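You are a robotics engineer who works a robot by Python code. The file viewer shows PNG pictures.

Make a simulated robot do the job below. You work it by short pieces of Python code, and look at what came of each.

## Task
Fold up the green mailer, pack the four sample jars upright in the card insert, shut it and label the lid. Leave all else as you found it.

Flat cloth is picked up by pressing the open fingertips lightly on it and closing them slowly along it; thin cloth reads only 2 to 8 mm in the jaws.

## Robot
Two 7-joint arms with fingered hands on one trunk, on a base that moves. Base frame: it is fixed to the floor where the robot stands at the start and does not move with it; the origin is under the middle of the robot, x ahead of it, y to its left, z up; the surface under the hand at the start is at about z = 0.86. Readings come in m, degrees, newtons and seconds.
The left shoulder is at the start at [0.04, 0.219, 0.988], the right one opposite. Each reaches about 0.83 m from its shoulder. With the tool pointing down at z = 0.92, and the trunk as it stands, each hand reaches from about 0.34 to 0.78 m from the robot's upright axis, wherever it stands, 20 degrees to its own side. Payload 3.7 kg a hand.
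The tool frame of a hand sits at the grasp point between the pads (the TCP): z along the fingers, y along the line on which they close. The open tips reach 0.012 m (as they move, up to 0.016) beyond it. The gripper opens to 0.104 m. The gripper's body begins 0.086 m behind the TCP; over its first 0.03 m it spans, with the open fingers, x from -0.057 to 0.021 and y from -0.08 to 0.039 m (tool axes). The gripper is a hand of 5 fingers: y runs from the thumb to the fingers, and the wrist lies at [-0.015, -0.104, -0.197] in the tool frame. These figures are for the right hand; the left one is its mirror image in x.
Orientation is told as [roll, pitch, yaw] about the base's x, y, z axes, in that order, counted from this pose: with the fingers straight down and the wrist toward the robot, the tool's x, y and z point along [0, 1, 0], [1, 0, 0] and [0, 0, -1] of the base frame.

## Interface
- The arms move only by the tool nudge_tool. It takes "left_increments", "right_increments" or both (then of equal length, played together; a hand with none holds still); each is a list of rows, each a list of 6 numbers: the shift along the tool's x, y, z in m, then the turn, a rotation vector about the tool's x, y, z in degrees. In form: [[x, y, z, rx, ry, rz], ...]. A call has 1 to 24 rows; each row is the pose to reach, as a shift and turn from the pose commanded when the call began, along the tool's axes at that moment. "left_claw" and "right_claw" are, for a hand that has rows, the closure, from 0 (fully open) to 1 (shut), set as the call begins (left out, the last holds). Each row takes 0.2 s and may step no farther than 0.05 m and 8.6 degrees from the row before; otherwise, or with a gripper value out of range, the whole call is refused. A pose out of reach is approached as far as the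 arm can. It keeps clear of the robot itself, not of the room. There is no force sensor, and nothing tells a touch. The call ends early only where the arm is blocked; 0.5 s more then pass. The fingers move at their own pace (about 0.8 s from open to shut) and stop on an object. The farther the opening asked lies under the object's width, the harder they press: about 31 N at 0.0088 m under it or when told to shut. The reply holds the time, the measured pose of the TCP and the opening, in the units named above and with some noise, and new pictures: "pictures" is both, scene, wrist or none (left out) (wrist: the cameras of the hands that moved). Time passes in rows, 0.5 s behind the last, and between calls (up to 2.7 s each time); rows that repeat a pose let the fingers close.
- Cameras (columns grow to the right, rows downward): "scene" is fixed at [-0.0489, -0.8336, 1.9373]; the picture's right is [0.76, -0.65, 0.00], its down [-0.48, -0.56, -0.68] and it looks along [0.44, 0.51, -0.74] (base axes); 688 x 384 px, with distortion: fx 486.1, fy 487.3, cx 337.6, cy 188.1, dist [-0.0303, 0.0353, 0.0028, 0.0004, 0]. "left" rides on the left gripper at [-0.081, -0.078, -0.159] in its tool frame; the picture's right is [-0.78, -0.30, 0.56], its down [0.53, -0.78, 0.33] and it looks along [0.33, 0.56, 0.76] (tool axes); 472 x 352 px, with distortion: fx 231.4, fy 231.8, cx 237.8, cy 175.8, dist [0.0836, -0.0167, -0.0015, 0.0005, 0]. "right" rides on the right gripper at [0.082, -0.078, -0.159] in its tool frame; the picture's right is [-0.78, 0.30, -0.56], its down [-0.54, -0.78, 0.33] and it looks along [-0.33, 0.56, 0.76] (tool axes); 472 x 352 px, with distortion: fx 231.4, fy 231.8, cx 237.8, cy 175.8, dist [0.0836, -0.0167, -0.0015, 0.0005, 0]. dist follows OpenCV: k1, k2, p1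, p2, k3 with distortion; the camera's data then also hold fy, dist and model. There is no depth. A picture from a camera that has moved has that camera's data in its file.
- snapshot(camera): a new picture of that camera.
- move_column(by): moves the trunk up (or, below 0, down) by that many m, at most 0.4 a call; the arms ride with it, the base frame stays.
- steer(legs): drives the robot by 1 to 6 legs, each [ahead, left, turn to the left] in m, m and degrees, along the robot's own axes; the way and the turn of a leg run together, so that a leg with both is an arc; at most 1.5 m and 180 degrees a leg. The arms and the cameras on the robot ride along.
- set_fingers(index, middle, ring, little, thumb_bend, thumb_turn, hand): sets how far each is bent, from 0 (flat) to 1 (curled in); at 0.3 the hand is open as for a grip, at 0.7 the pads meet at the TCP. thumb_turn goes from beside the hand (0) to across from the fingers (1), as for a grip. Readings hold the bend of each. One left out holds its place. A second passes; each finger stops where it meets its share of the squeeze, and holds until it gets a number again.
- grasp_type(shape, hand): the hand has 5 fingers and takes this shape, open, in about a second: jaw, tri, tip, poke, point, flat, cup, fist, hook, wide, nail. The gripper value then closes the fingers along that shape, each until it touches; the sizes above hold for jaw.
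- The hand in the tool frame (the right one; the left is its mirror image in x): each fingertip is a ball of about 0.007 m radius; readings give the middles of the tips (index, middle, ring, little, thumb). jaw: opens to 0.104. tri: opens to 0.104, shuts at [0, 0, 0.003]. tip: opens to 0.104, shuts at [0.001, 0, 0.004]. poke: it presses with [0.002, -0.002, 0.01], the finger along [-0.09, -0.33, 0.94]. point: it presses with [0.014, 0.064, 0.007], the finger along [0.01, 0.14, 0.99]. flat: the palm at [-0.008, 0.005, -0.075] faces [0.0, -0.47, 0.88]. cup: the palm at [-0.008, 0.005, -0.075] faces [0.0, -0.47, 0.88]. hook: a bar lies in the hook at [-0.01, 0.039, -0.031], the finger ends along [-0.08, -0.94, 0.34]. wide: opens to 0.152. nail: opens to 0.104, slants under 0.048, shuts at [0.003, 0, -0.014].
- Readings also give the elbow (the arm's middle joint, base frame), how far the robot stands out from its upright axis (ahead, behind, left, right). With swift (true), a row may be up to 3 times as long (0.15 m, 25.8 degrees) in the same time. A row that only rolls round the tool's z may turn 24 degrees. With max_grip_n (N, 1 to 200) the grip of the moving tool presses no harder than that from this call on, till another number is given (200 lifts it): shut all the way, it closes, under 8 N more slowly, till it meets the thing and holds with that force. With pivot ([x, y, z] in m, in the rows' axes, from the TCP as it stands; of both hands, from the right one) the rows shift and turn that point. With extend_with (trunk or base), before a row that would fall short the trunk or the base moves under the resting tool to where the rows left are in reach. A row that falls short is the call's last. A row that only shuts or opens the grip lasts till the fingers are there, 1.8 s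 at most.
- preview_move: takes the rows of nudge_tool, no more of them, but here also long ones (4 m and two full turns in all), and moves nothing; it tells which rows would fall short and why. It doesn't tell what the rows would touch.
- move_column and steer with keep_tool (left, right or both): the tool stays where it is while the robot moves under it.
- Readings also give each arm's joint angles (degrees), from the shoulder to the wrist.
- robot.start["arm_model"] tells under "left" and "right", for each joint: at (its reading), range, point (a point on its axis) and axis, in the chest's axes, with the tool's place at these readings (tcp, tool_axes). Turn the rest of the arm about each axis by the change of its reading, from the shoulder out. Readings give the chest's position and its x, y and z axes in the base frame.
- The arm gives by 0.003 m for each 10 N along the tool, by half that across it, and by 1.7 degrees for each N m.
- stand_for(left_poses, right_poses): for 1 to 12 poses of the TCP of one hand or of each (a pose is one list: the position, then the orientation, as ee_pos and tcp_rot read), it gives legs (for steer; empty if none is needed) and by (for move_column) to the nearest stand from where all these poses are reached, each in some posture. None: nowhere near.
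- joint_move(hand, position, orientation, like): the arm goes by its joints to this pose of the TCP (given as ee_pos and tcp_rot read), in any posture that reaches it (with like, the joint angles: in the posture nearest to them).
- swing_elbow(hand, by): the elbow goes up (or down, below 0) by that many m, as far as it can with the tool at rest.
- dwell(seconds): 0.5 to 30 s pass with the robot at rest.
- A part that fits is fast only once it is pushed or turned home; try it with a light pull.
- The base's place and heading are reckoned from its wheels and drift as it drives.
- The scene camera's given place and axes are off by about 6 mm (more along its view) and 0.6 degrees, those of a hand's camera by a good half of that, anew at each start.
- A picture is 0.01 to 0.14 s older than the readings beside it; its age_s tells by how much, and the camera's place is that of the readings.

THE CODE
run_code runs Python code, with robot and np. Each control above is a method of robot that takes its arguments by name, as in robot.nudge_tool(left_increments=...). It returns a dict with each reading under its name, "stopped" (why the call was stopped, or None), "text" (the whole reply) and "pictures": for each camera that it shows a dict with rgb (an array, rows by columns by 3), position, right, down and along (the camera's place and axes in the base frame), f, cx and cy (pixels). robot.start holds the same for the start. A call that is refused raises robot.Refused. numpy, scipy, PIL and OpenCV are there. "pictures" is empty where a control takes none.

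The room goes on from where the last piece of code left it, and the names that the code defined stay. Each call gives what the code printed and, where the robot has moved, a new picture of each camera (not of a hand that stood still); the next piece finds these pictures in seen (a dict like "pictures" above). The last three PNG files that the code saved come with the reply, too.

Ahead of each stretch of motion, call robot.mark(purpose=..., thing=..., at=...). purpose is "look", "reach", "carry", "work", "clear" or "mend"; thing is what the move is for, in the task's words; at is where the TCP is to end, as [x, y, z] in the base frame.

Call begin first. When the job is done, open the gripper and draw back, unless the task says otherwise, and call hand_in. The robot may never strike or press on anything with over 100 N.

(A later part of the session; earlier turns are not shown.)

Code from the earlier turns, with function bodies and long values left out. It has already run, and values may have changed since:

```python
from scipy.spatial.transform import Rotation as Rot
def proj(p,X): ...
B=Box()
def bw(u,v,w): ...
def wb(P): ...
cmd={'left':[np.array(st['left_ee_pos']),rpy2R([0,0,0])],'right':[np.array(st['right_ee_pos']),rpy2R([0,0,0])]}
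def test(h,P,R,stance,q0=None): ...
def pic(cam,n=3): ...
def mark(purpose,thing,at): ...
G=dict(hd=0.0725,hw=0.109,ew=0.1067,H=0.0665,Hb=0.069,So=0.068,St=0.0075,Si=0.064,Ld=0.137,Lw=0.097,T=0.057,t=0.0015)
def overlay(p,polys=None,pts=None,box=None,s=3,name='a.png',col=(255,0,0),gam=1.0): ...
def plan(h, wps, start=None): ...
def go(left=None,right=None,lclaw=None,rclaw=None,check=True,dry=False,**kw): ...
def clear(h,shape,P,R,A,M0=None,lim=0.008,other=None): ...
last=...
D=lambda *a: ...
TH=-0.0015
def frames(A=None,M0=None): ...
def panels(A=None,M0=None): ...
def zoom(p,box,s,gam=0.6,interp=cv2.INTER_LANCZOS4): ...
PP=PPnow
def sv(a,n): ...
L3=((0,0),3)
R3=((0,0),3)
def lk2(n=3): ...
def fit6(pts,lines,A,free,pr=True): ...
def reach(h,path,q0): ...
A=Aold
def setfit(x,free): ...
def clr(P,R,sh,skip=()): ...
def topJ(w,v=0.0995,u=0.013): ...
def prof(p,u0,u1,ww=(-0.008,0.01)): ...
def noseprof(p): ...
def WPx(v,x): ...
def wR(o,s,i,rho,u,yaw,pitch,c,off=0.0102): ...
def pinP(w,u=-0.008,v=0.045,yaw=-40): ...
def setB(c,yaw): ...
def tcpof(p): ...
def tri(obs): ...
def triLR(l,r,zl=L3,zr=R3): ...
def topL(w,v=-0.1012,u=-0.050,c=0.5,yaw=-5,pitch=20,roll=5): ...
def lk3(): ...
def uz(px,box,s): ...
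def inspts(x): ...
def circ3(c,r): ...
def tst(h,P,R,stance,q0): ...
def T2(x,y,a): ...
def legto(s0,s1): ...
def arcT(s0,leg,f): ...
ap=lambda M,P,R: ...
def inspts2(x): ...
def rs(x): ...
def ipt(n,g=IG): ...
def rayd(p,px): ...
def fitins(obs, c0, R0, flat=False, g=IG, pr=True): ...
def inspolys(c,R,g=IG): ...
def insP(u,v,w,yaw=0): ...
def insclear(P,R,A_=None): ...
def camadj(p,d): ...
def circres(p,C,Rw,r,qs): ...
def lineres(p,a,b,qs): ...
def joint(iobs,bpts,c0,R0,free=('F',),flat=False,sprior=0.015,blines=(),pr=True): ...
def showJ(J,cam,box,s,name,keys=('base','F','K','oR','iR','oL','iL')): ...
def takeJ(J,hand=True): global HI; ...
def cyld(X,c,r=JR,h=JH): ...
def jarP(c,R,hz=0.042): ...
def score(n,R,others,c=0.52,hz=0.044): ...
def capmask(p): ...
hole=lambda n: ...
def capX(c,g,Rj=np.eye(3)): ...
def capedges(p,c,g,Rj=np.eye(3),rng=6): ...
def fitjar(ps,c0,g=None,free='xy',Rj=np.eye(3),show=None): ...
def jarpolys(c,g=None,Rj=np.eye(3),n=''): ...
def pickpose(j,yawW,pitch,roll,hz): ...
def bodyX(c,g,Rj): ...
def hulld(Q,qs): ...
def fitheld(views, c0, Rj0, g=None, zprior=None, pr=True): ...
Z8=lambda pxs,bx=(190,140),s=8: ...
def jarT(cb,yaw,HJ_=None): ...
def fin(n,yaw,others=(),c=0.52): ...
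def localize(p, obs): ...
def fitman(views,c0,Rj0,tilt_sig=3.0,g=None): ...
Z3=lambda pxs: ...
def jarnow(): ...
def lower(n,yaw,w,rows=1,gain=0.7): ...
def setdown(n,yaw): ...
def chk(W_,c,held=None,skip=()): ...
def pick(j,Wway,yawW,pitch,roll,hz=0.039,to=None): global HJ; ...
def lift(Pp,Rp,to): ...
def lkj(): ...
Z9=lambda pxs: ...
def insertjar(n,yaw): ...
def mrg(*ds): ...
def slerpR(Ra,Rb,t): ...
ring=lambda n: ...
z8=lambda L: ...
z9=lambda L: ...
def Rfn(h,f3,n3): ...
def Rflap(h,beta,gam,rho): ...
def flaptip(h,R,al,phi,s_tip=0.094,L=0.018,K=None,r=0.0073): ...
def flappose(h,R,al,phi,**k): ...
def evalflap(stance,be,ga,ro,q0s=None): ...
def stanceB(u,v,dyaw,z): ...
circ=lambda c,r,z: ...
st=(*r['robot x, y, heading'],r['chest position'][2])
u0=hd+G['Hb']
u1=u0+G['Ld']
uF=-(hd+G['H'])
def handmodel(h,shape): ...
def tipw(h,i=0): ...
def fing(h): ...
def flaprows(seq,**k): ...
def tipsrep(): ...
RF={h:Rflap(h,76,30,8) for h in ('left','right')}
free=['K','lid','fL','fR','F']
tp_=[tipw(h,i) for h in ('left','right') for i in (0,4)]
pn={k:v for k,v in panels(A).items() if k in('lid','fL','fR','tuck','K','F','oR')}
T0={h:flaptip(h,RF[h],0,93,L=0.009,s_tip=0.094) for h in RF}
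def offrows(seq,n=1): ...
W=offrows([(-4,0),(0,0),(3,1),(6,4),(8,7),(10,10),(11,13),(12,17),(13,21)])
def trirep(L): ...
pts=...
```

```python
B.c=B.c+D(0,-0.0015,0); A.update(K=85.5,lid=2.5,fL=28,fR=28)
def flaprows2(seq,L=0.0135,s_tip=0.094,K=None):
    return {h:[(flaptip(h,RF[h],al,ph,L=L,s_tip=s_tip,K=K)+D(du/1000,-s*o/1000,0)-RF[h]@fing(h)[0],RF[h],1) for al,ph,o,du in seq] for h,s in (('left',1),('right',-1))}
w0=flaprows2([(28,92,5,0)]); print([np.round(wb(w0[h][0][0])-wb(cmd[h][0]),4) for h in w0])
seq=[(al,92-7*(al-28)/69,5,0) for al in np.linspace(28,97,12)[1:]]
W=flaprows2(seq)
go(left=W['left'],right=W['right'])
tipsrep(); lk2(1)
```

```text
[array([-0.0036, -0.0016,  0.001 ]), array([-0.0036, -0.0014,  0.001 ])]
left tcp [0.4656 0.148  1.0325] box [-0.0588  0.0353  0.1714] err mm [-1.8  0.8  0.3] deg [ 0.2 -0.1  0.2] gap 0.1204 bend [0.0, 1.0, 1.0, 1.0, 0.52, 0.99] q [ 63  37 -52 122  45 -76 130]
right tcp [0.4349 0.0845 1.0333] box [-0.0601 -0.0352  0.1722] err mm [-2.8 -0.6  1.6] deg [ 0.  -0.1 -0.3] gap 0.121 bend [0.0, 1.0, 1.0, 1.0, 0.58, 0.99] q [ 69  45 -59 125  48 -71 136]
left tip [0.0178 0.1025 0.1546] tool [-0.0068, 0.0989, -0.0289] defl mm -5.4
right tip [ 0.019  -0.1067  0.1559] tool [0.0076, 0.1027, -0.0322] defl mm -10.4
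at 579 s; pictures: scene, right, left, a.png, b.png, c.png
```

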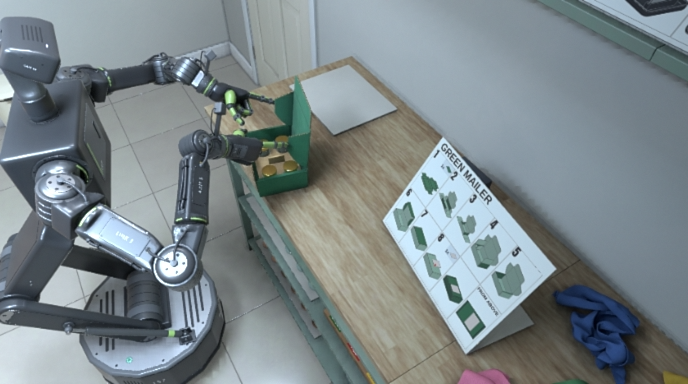

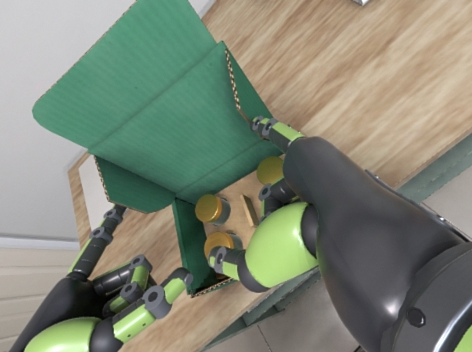

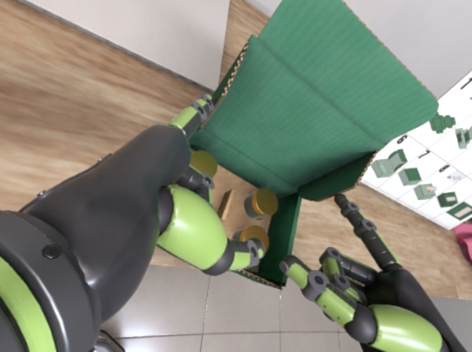

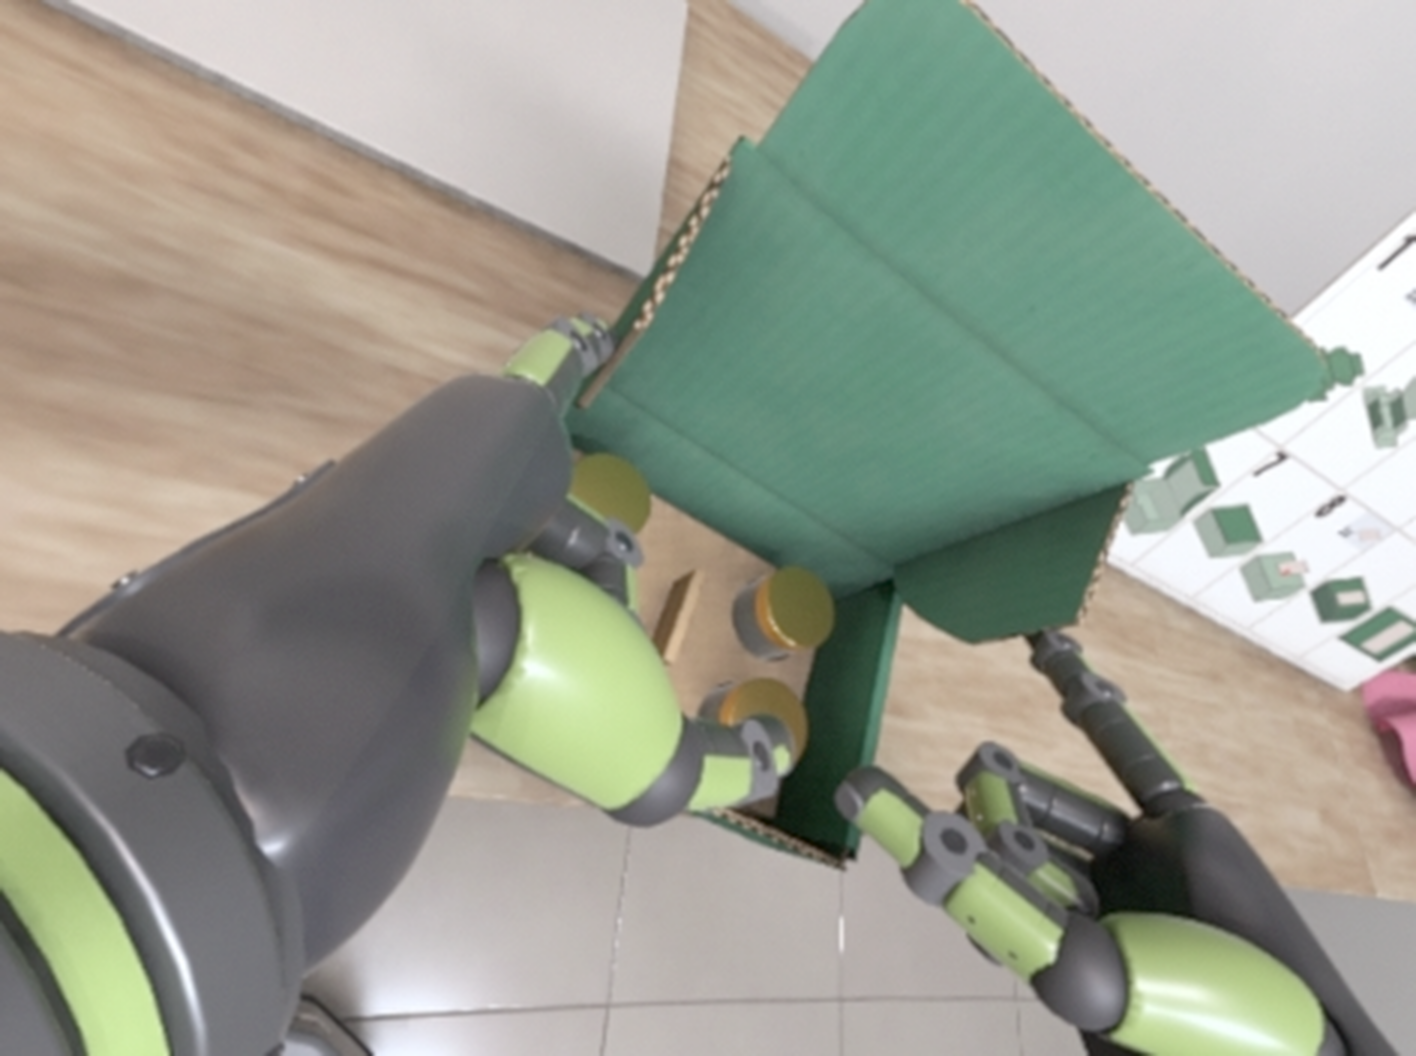

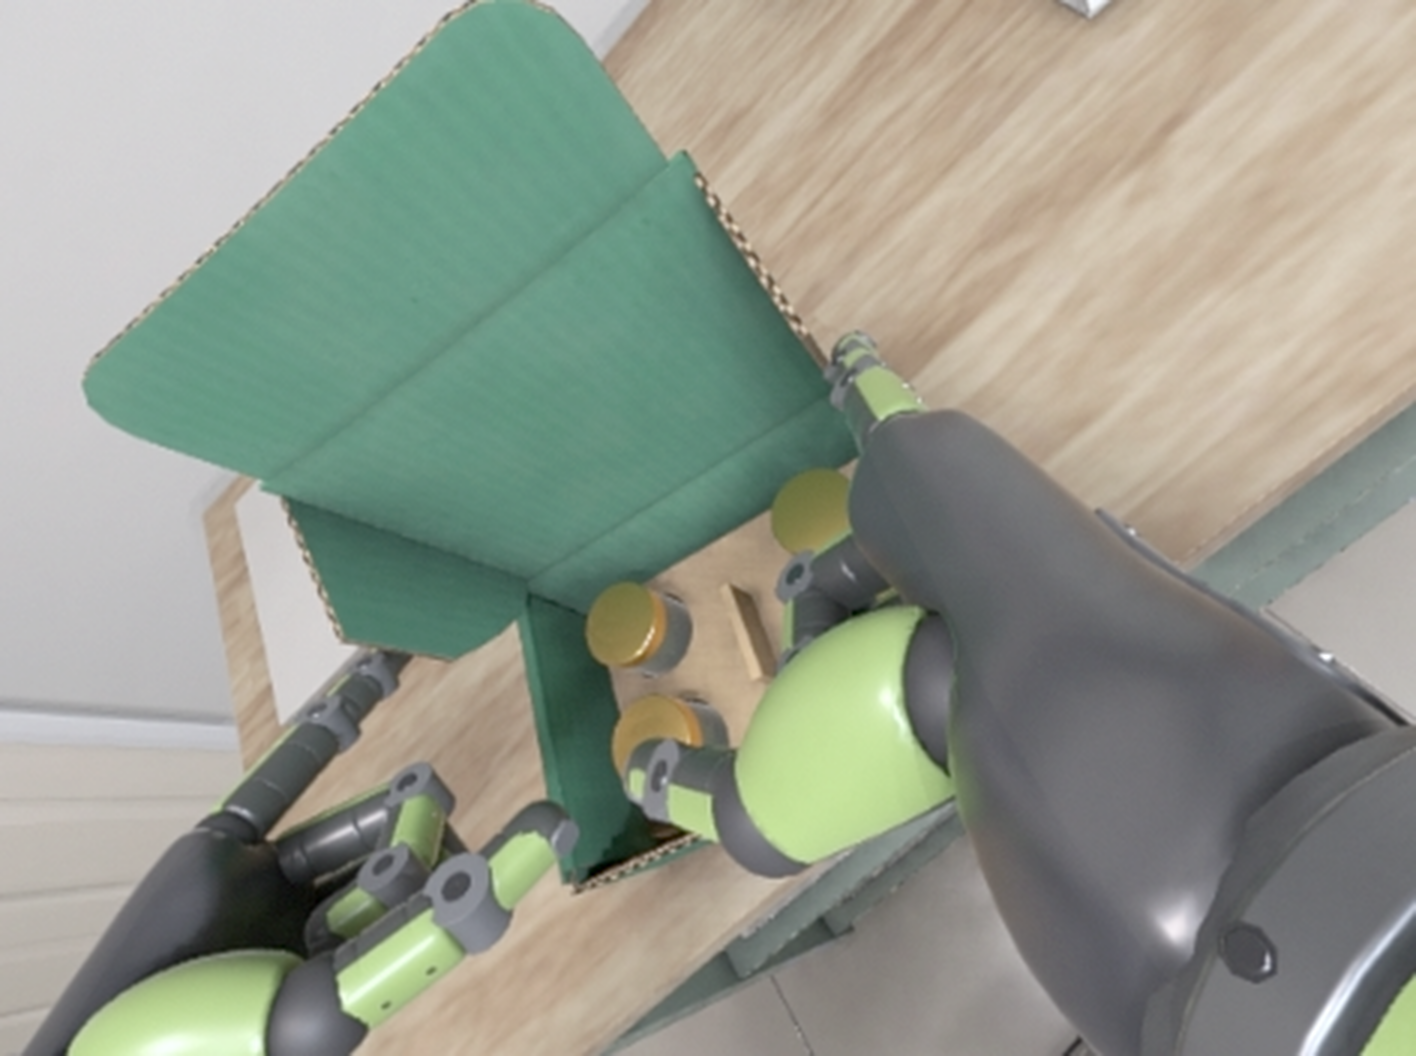

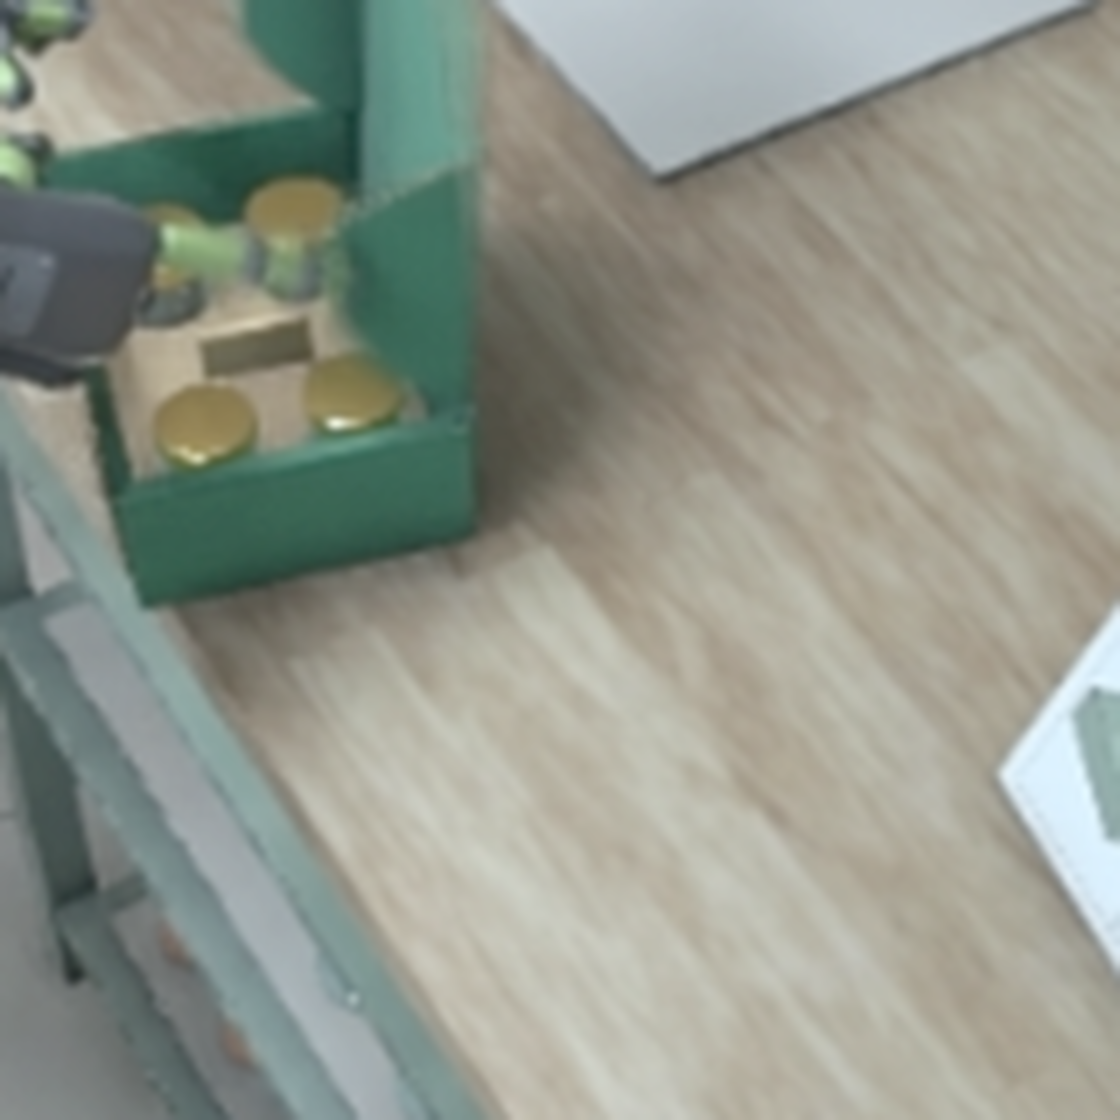

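```python
PP['left']=pic('left',5);PP['right']=pic('right',5)
o=trirep((('lidL',(742,140),(260,485)),('lidR',(1153,470),(685,153)),('flapL',(638,330),(345,640)),('flapR',(1081,622),(803,337)),('lowL',(583,406),(450,660))))
A.update(fL=90,fR=90,lid=8)
pts=[('left','lid',u1,0.0965,-0.0015,(742,140),L3),('left','fL',u0+0.1125,0.156,-0.0015,(638,330),L3),('left','fL',u0+0.059,0.156,-0.0015,(583,406),L3),('left','lid',u1,-0.0965,0,(1153,470),L3),('left','fR',u0+0.1125,-0.156,0,(1081,622),L3),('left','fR',u0+0.059,-0.156,0,(975,642),L3),
('left','F',uF,-0.1037,-0.0015,(846,867),L3),('left','lid',u0,-0.0965,0,(890,565),L3),
('right','lid',u1,-0.0965,-0.0015,(685,153),R3),('right','fR',u0+0.1125,-0.156,-0.0015,(803,337),R3),('right','lid',u1,0.0965,0,(260,485),R3),('right','fL',u0+0.1125,0.156,0,(345,640),R3),('right','fL',u0+0.059,0.156,0,(450,660),R3),
('right','F',uF,0.1037,-0.0015,(575,892),R3),('right','lid',u0,0.0965,0,(528,582),R3)]
fr2=['K','lid','fL','fR']; x=fit6(pts,[],A,fr2)
sv(zoom(PP['left'],(160,30,280,160),9,0.6),'a.png'); sv(zoom(PP['right'],(200,35,320,165),9,0.6),'b.png'); PP['scene']=pic('scene',5); sv(zoom(PP['scene'],(230,65,330,200),9,0.6),'c.png')
```

```text
lidL [0.066  0.095  0.2097] [2.0, 2.0]
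lidR [ 0.0668 -0.0966  0.2088] [0.8, 0.8]
flapL [0.0083 0.0943 0.1811] [1.1, 1.1]
flapR [ 0.0098 -0.1     0.1806] [0.6, 0.6]
lowL [0.0074 0.0939 0.1345] [1.4, 1.4]
d(uvw) [-8.   0.4  4.7] rot [0.21 0.79 0.16] {'K': np.float64(85.8), 'lid': np.float64(5.5), 'fL': np.float64(92.0), 'fR': np.float64(86.7)} [4.  2.5 1.  0.7 0.9 2.7 0.7 0.9 0.4 0.5 2.4 0.1 4.3 0.7 0.7] []
at 581 s; pictures: a.png, b.png, c.png
```

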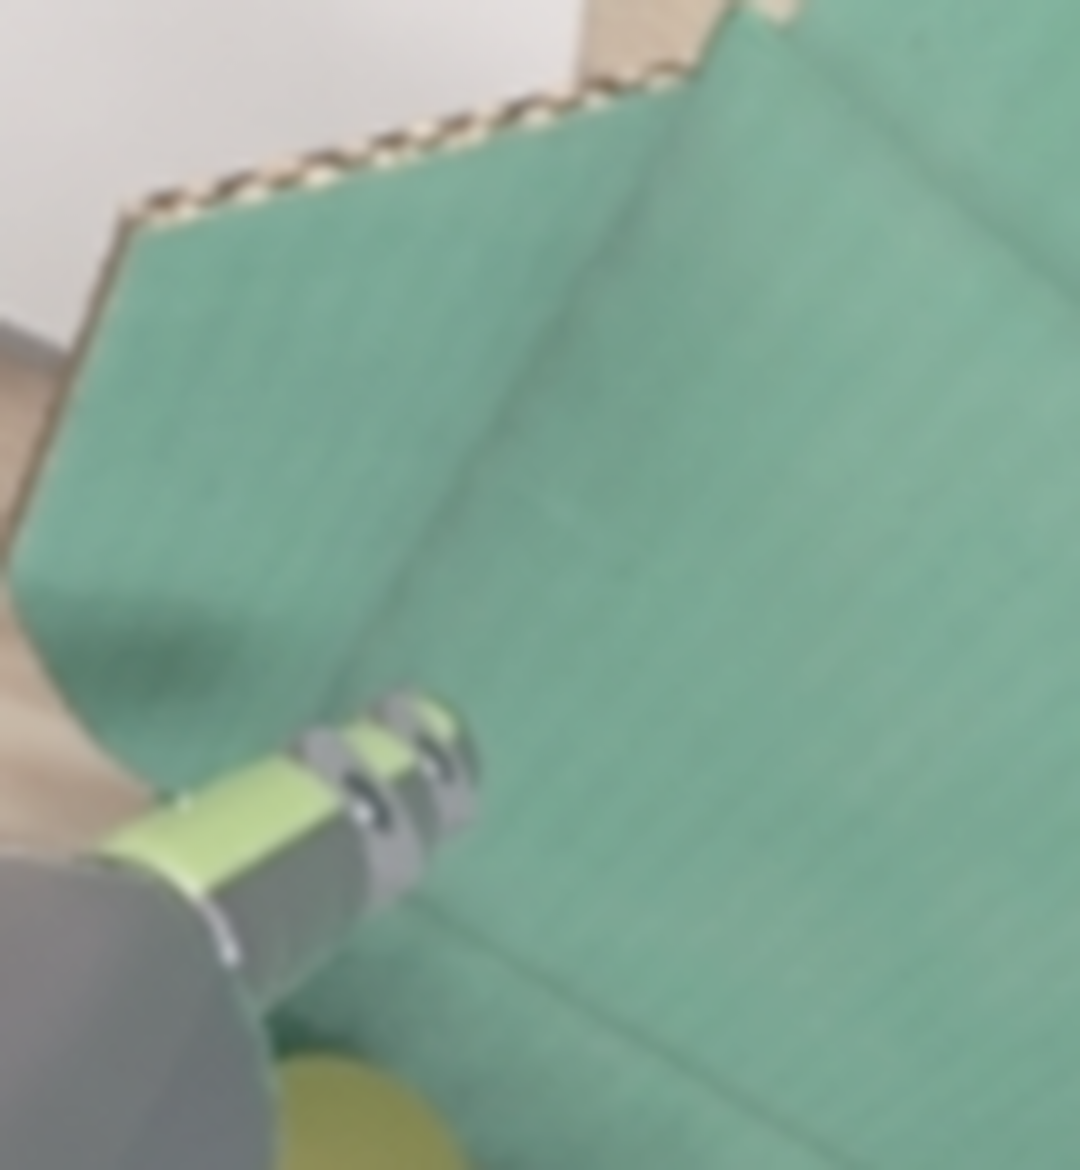

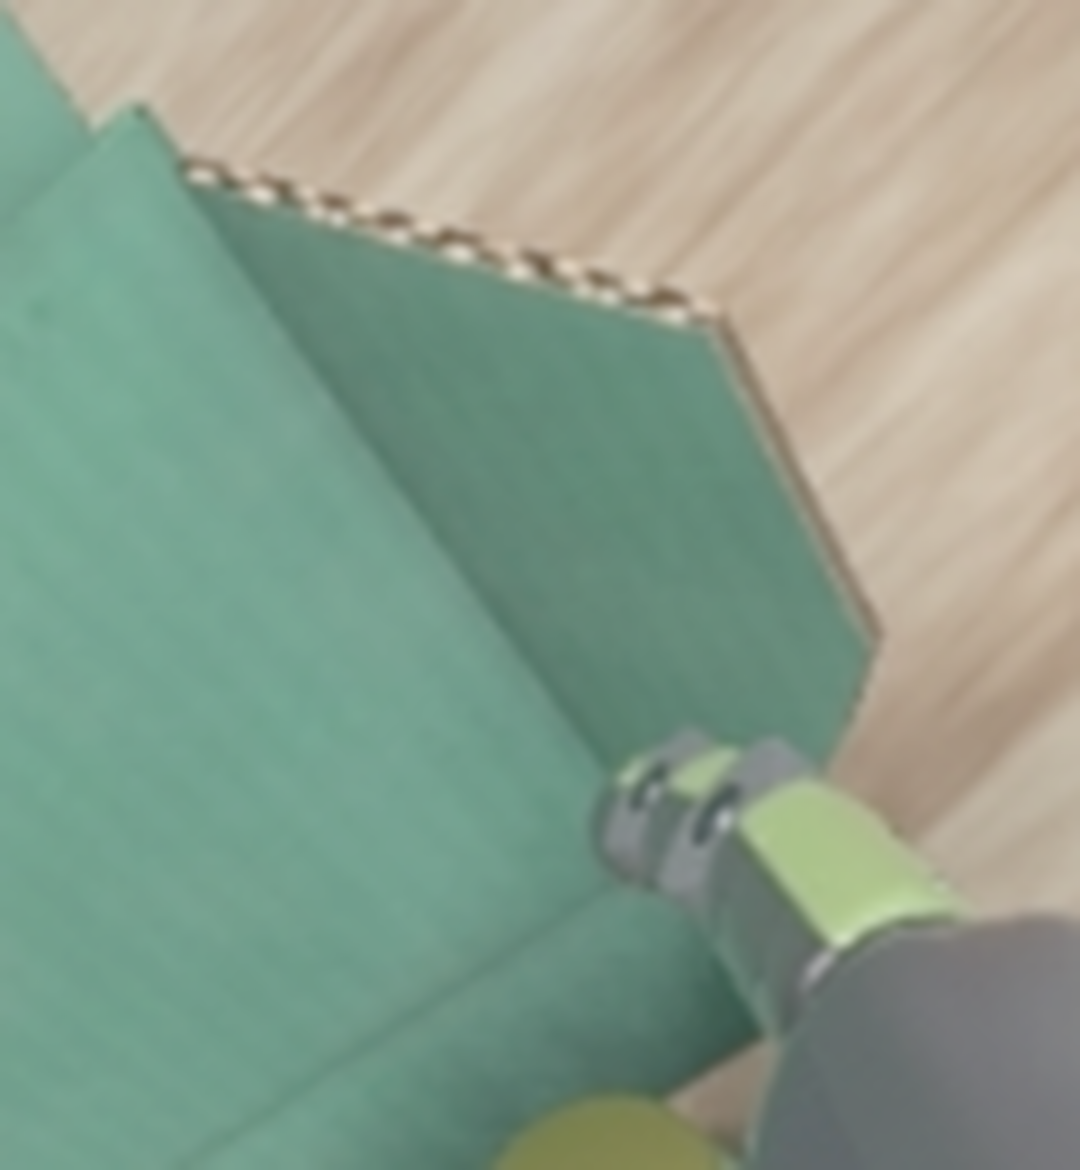

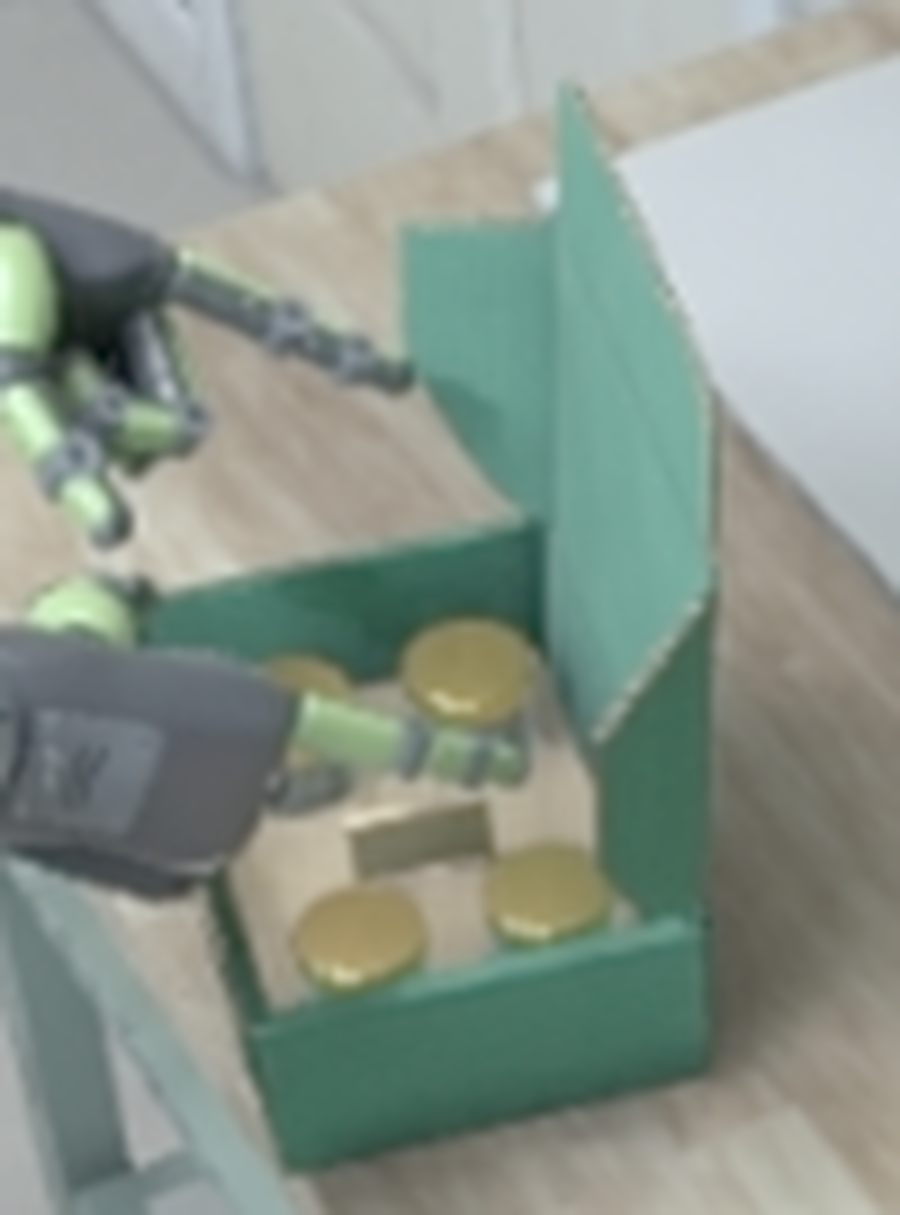

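```python
lk2(5); tipsrep()
```

```text
left tip [0.0178 0.1025 0.1546] tool [-0.0068, 0.0989, -0.0289] defl mm -5.4
right tip [ 0.019  -0.1067  0.1559] tool [0.0076, 0.1027, -0.0322] defl mm -10.4
at 581 s; pictures: a.png, b.png, c.png
```

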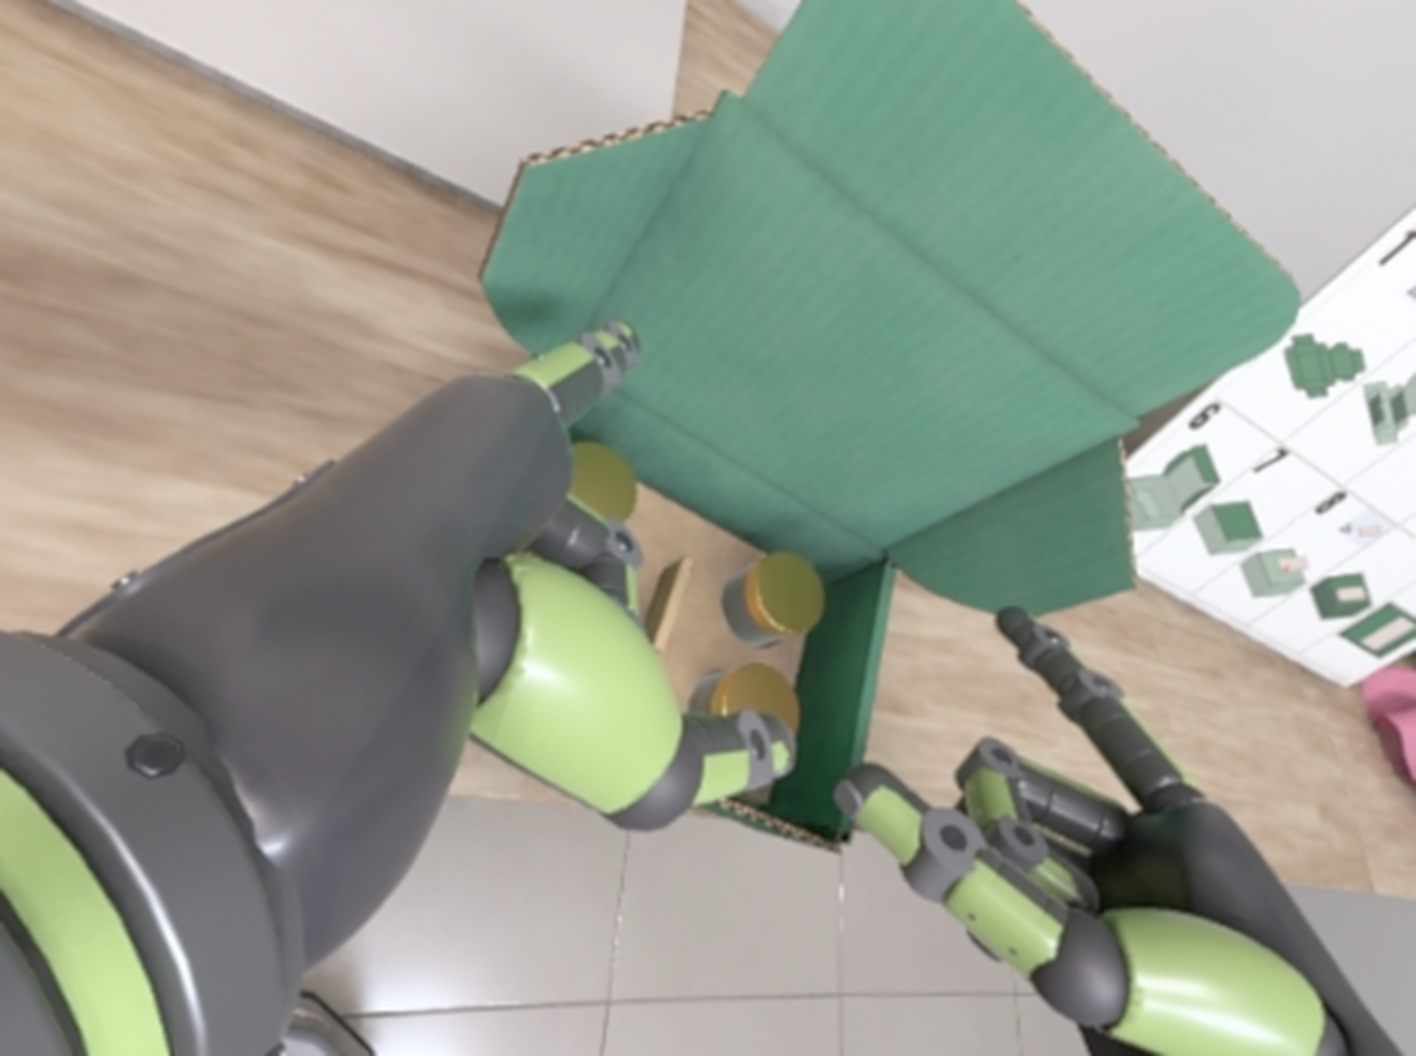

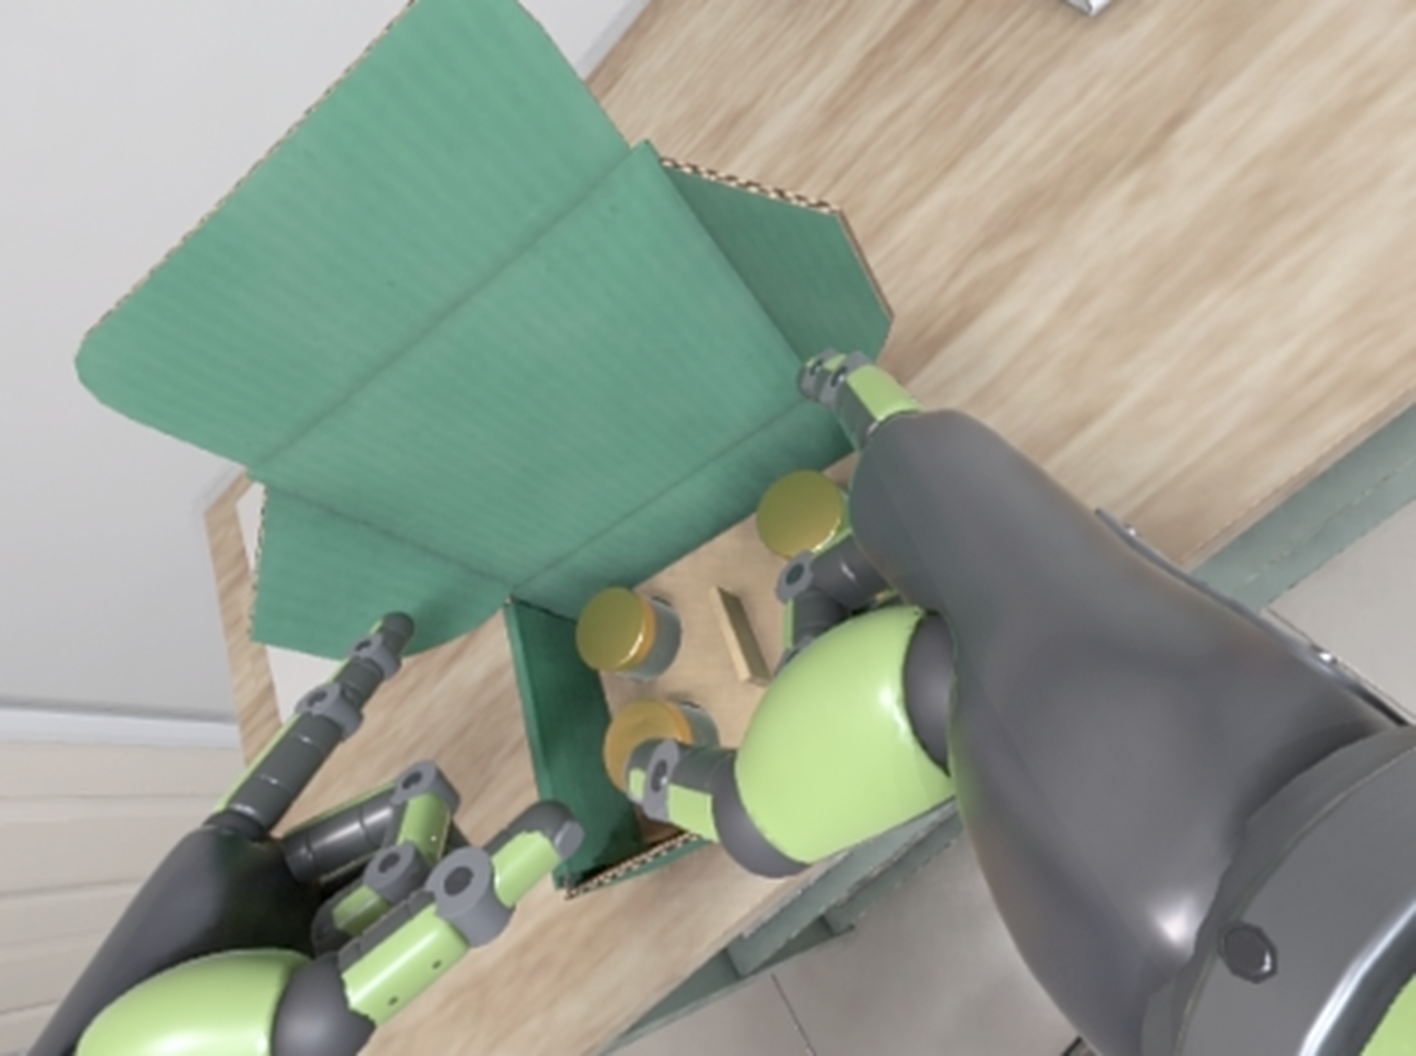

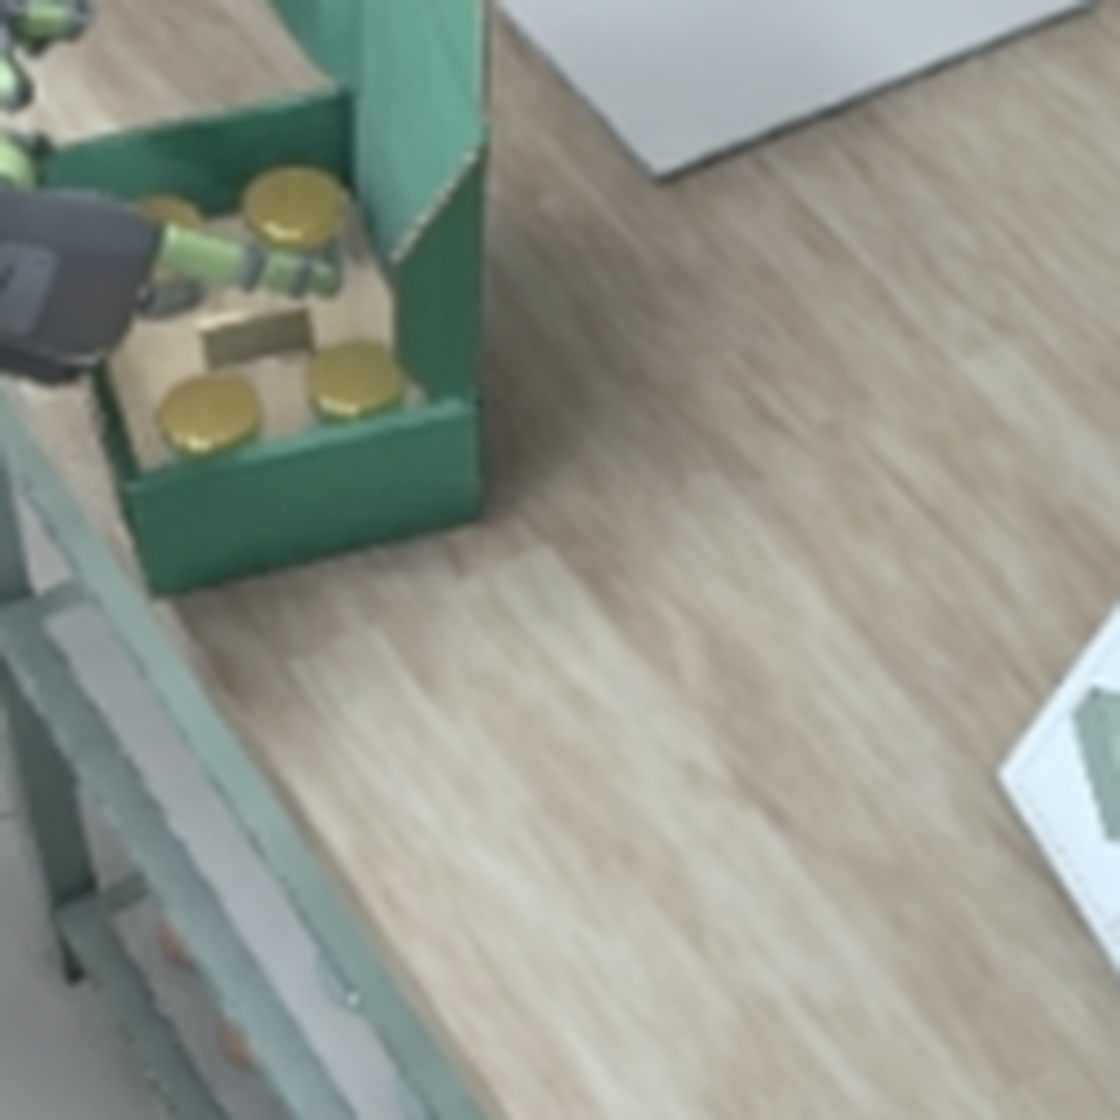

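```python
o=trirep((('lidL',(725,92),(246,473)),('lidR',(1140,425),(646,141)),('flapL',(521,162),(253,639)),('flapR',(1136,587),(840,210)),('lowR',(1035,615),(892,318))))
A.update(fL=50,fR=50,lid=2)
pts=[('left','lid',u1,0.0965,-0.0015,(725,92),L3),('left','fL',u0+0.1125,0.156,-0.0015,(521,162),L3),('left','fL',u0+0.059,0.156,-0.0015,(480,280),L3),('left','lid',u1,-0.0965,0,(1140,425),L3),('left','fR',u0+0.1125,-0.156,0,(1136,587),L3),
('left','F',uF,-0.1037,-0.0015,(841,850),L3),('left','lid',u0,-0.0965,0,(884,546),L3),
('right','lid',u1,-0.0965,-0.0015,(646,141),R3),('right','fR',u0+0.1125,-0.156,-0.0015,(840,210),R3),('right','fR',u0+0.059,-0.156,-0.0015,(892,318),R3),('right','lid',u1,0.0965,0,(246,473),R3),('right','fL',u0+0.1125,0.156,0,(253,639),R3),
('right','F',uF,0.1037,-0.0015,(567,897),R3),('right','lid',u0,0.0965,0,(515,587),R3)]
x=fit6(pts,[],A,fr2); setfit(x,fr2); print(A)
def facetip(h,al,phi,s_tip=0.097,d=0.036,K=None,rr=0.0088):
    s=1 if h=='left' else -1; K=A['K'] if K is None else K
    M=frames({**A,'K':K,'lid':180-phi-K})['lid']; ev,en=s*M[:3,1],M[:3,2]; a=np.radians(al)
    H0=(M@np.array([u0+s_tip,s*G['Lw'],TH,1]))[:3]; c=d*np.array([np.cos(a),np.sin(a)])-rr*np.array([-np.sin(a),np.cos(a)])
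    return H0+c[0]*ev+c[1]*en
for be,ga,ro in ((10,15,10),(20,15,10),(20,25,10),(30,15,10),(20,15,40)):
    o=[]
    for h in ('left','right'):
        R=Rflap(h,be,ga,ro); q=np.array(last[h+'_joint angles'],float); mm=[]
        for al,ph,du in [(50,93,0),(98,88,0),(98,60,0),(98,37,0),(98,37,0.05)]:
            P=facetip(h,al,ph)+D(du,0,0)-R@fing(h)[0]; q,e,mg,el=test(h,P,R,st,q); mm.append(int(mg) if e<0.002 else -1)
        o.append((mm,np.round(q).astype(int).tolist()))
    R=Rflap('left',be,ga,ro); A2={**A,'fL':98,'fR':98,'lid':180-37-A['K']}
    print(be,ga,ro,o,clear('left','idx',facetip('left',98,37)-R@fing('left')[0],R,A2,lim=0.025)[:5])
```

```text
lidL [0.0792 0.1054 0.2086] [1.7, 1.7]
lidR [ 0.0827 -0.0878  0.2093] [0.7, 0.7]
flapL [0.0326 0.1429 0.1829] [1.1, 1.1]
flapR [ 0.0378 -0.1255  0.1842] [0.7, 0.7]
lowR [ 0.0331 -0.1248  0.1387] [1.3, 1.3]
d(uvw) [-5.7  6.5  4.9] rot [-0.16  0.88  1.47] {'K': np.float64(82.6), 'lid': np.float64(5.5), 'fL': np.float64(50.5), 'fR': np.float64(51.5)} [2.2 1.7 0.6 0.7 0.8 0.3 1.3 0.6 0.2 1.6 2.6 1.5 0.3 1.7] []
B [0.5018 0.0997 0.8611] -23.2
{'F': 84, 'K': 82.6, 'eFL': 89, 'eFR': 89, 'eKL': 89, 'eKR': 89, 'oL': 90, 'sL': 90, 'iL': 90, 'oR': 90, 'sR': 88, 'iR': 92, 'lid': 5.5, 'fL': 50.5, 'fR': 51.5, 'tuck': 0}
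10 15 10 [([18, 23, 27, 29, 25], [54, 32, -33, 62, 115, -90, 9]), ([16, 21, 25, 27, 23], [55, 34, -33, 60, 116, -91, 7])] [(-3, 'index7', 'fL'), (21, 'index7', 'iL'), (21, 'index7', 'sL'), (22, 'index7', 'oL')]
20 15 10 [([30, 34, 37, 38, 35], [44, 35, -25, 78, 108, -80, 20]), ([30, 32, 35, 37, 33], [44, 36, -25, 77, 109, -81, 19])] [(-3, 'index7', 'fL'), (21, 'index7', 'iL'), (21, 'index7', 'sL'), (22, 'index7', 'oL')]
20 25 10 [([29, 32, 36, 39, 35], [53, 39, -37, 80, 108, -79, 28]), ([28, 31, 35, 38, 34], [53, 41, -36, 79, 109, -81, 26])] [(-3, 'index7', 'fL'), (20, 'index7', 'iL'), (20, 'index7', 'sL'), (22, 'index7', 'oL')]
30 15 10 [([43, 45, 43, 40, 45], [36, 36, -21, 91, 100, -69, 32]), ([43, 44, 44, 41, 44], [36, 37, -20, 90, 102, -71, 30])] [(-3, 'index7', 'fL'), (21, 'index7', 'iL'), (21, 'index7', 'sL'), (22, 'index7', 'oL')]
20 15 40 [([34, 37, 40, 42, 38], [46, 37, -29, 78, 104, -76, -7]), ([33, 36, 39, 41, 37], [46, 38, -28, 77, 105, -77, -9])] [(-3, 'index7', 'fL'), (21, 'index7', 'iL'), (21, 'index7', 'sL'), (22, 'index7', 'oL')]
at 581 s; pictures: none, as the robot has not moved
```

```python
B.c=B.c+D(0.002,0,0); A.update(K=84.5,lid=2.5)
RF2={h:Rflap(h,20,18,15) for h in ('left','right')}
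W={}
for h,s in (('left',1),('right',-1)):
    R0=cmd[h][1]; tt=fing(h)[0]; t1=facetip(h,51,93)+D(0.004,s*0.010,0)
    pts_=[(bw(0.010,s*0.130,0.157),0.22,2),(bw(0.020,s*0.165,0.160),0.5,2),(bw(0.052,s*0.160,0.161),0.78,2),(t1,1.0,2)]
    W[h]=[(p-slerpR(R0,RF2[h],f)@tt,slerpR(R0,RF2[h],f),n) for p,f,n in pts_]
    pl=plan(h,W[h]); print(h,np.round(wb(cmd[h][0]+R0@tt),3),np.round(wb(t1),3),[ (clear(h,'idx',P_,R_,A,lim=0.05) or [('-',)])[0] for P_,R_ in pl]); print(reach(h,pl,last[h+'_joint angles']))
    print([round(float(np.degrees(Rot.from_matrix(a[1].T@b[1]).magnitude())),1) for a,b in zip([cmd[h]]+pl,pl)],[round(float(np.linalg.norm(a[0]-b[0])),3) for a,b in zip([cmd[h]]+pl,pl)])
```

```text
left [0.027 0.087 0.157] [0.064 0.136 0.165] [(20, 'index7', 'fL'), (15, 'index7', 'fL'), (12, 'index7', 'fL'), (23, 'index7', 'fL'), (17, 'index7', 'fL'), (20, 'index7', 'fL'), (14, 'index7', 'fL'), (8, 'index7', 'fL')]
('21 21 27 35 46 39 33 28', array([ 61,  37, -33,  65, 112, -86,  17]))
[6.5, 6.5, 8.2, 8.2, 8.2, 8.2, 6.5, 6.5] [0.034, 0.034, 0.031, 0.031, 0.02, 0.02, 0.009, 0.009]
right [ 0.023 -0.102  0.157] [ 0.064 -0.136  0.165] [(15, 'index7', 'fR'), (14, 'index7', 'fR'), (12, 'index7', 'fR'), (23, 'index7', 'fR'), (18, 'index7', 'fR'), (21, 'index7', 'fR'), (15, 'index7', 'fR'), (9, 'index7', 'fR')]
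('20 20 27 35 47 38 32 27', array([ 62,  38, -33,  64, 112, -88,  15]))
[6.8, 6.8, 8.6, 8.6, 8.6, 8.6, 6.8, 6.8] [0.027, 0.027, 0.032, 0.032, 0.02, 0.02, 0.009, 0.009]
at 581 s; pictures: none, as the robot has not moved
```

```python
for h,s in (('left',1),('right',-1)):
    R0=cmd[h][1]; tt=fing(h)[0]; t1=facetip(h,51,93)+D(0.004,s*0.010,0)
    pts_=[(bw(0.010,s*0.130,0.157),0.25,2),(bw(0.020,s*0.165,0.160),0.51,2),(bw(0.052,s*0.160,0.161),0.77,2),(t1,1.0,2)]
    W[h]=[(p-slerpR(R0,RF2[h],f)@tt,slerpR(R0,RF2[h],f),n) for p,f,n in pts_]
mark('mend','lid flaps of the green mailer',W['left'][-1][0])
go(left=W['left'],right=W['right'])
tipsrep(); lk2(5)
```

```text
left tcp [0.5435 0.2703 1.0207] box [-0.031   0.1732  0.1596] err mm [-2.3  0.7  2. ] deg [-0.2 -0.3 -0.3] gap 0.1163 bend [0.0, 1.0, 1.0, 1.0, 0.58, 0.99] q [ 63  40 -39  68 118 -82  17]
right tcp [ 0.4073 -0.0474  1.0199] box [-0.0308 -0.1724  0.1588] err mm [-2.2  0.5  1.9] deg [ 0.5 -0.2  0.3] gap 0.1138 bend [0.0, 1.0, 1.0, 1.0, 0.58, 0.99] q [ 67  44 -48  66 125 -81  12]
left tip [0.0613 0.1368 0.1677] tool [-0.0114, 0.0958, -0.0244] defl mm 0.0
right tip [ 0.0626 -0.1363  0.1676] tool [0.0117, 0.0965, -0.0254] defl mm -1.2
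at 583 s; pictures: scene, right, left, a.png, b.png, c.png
```

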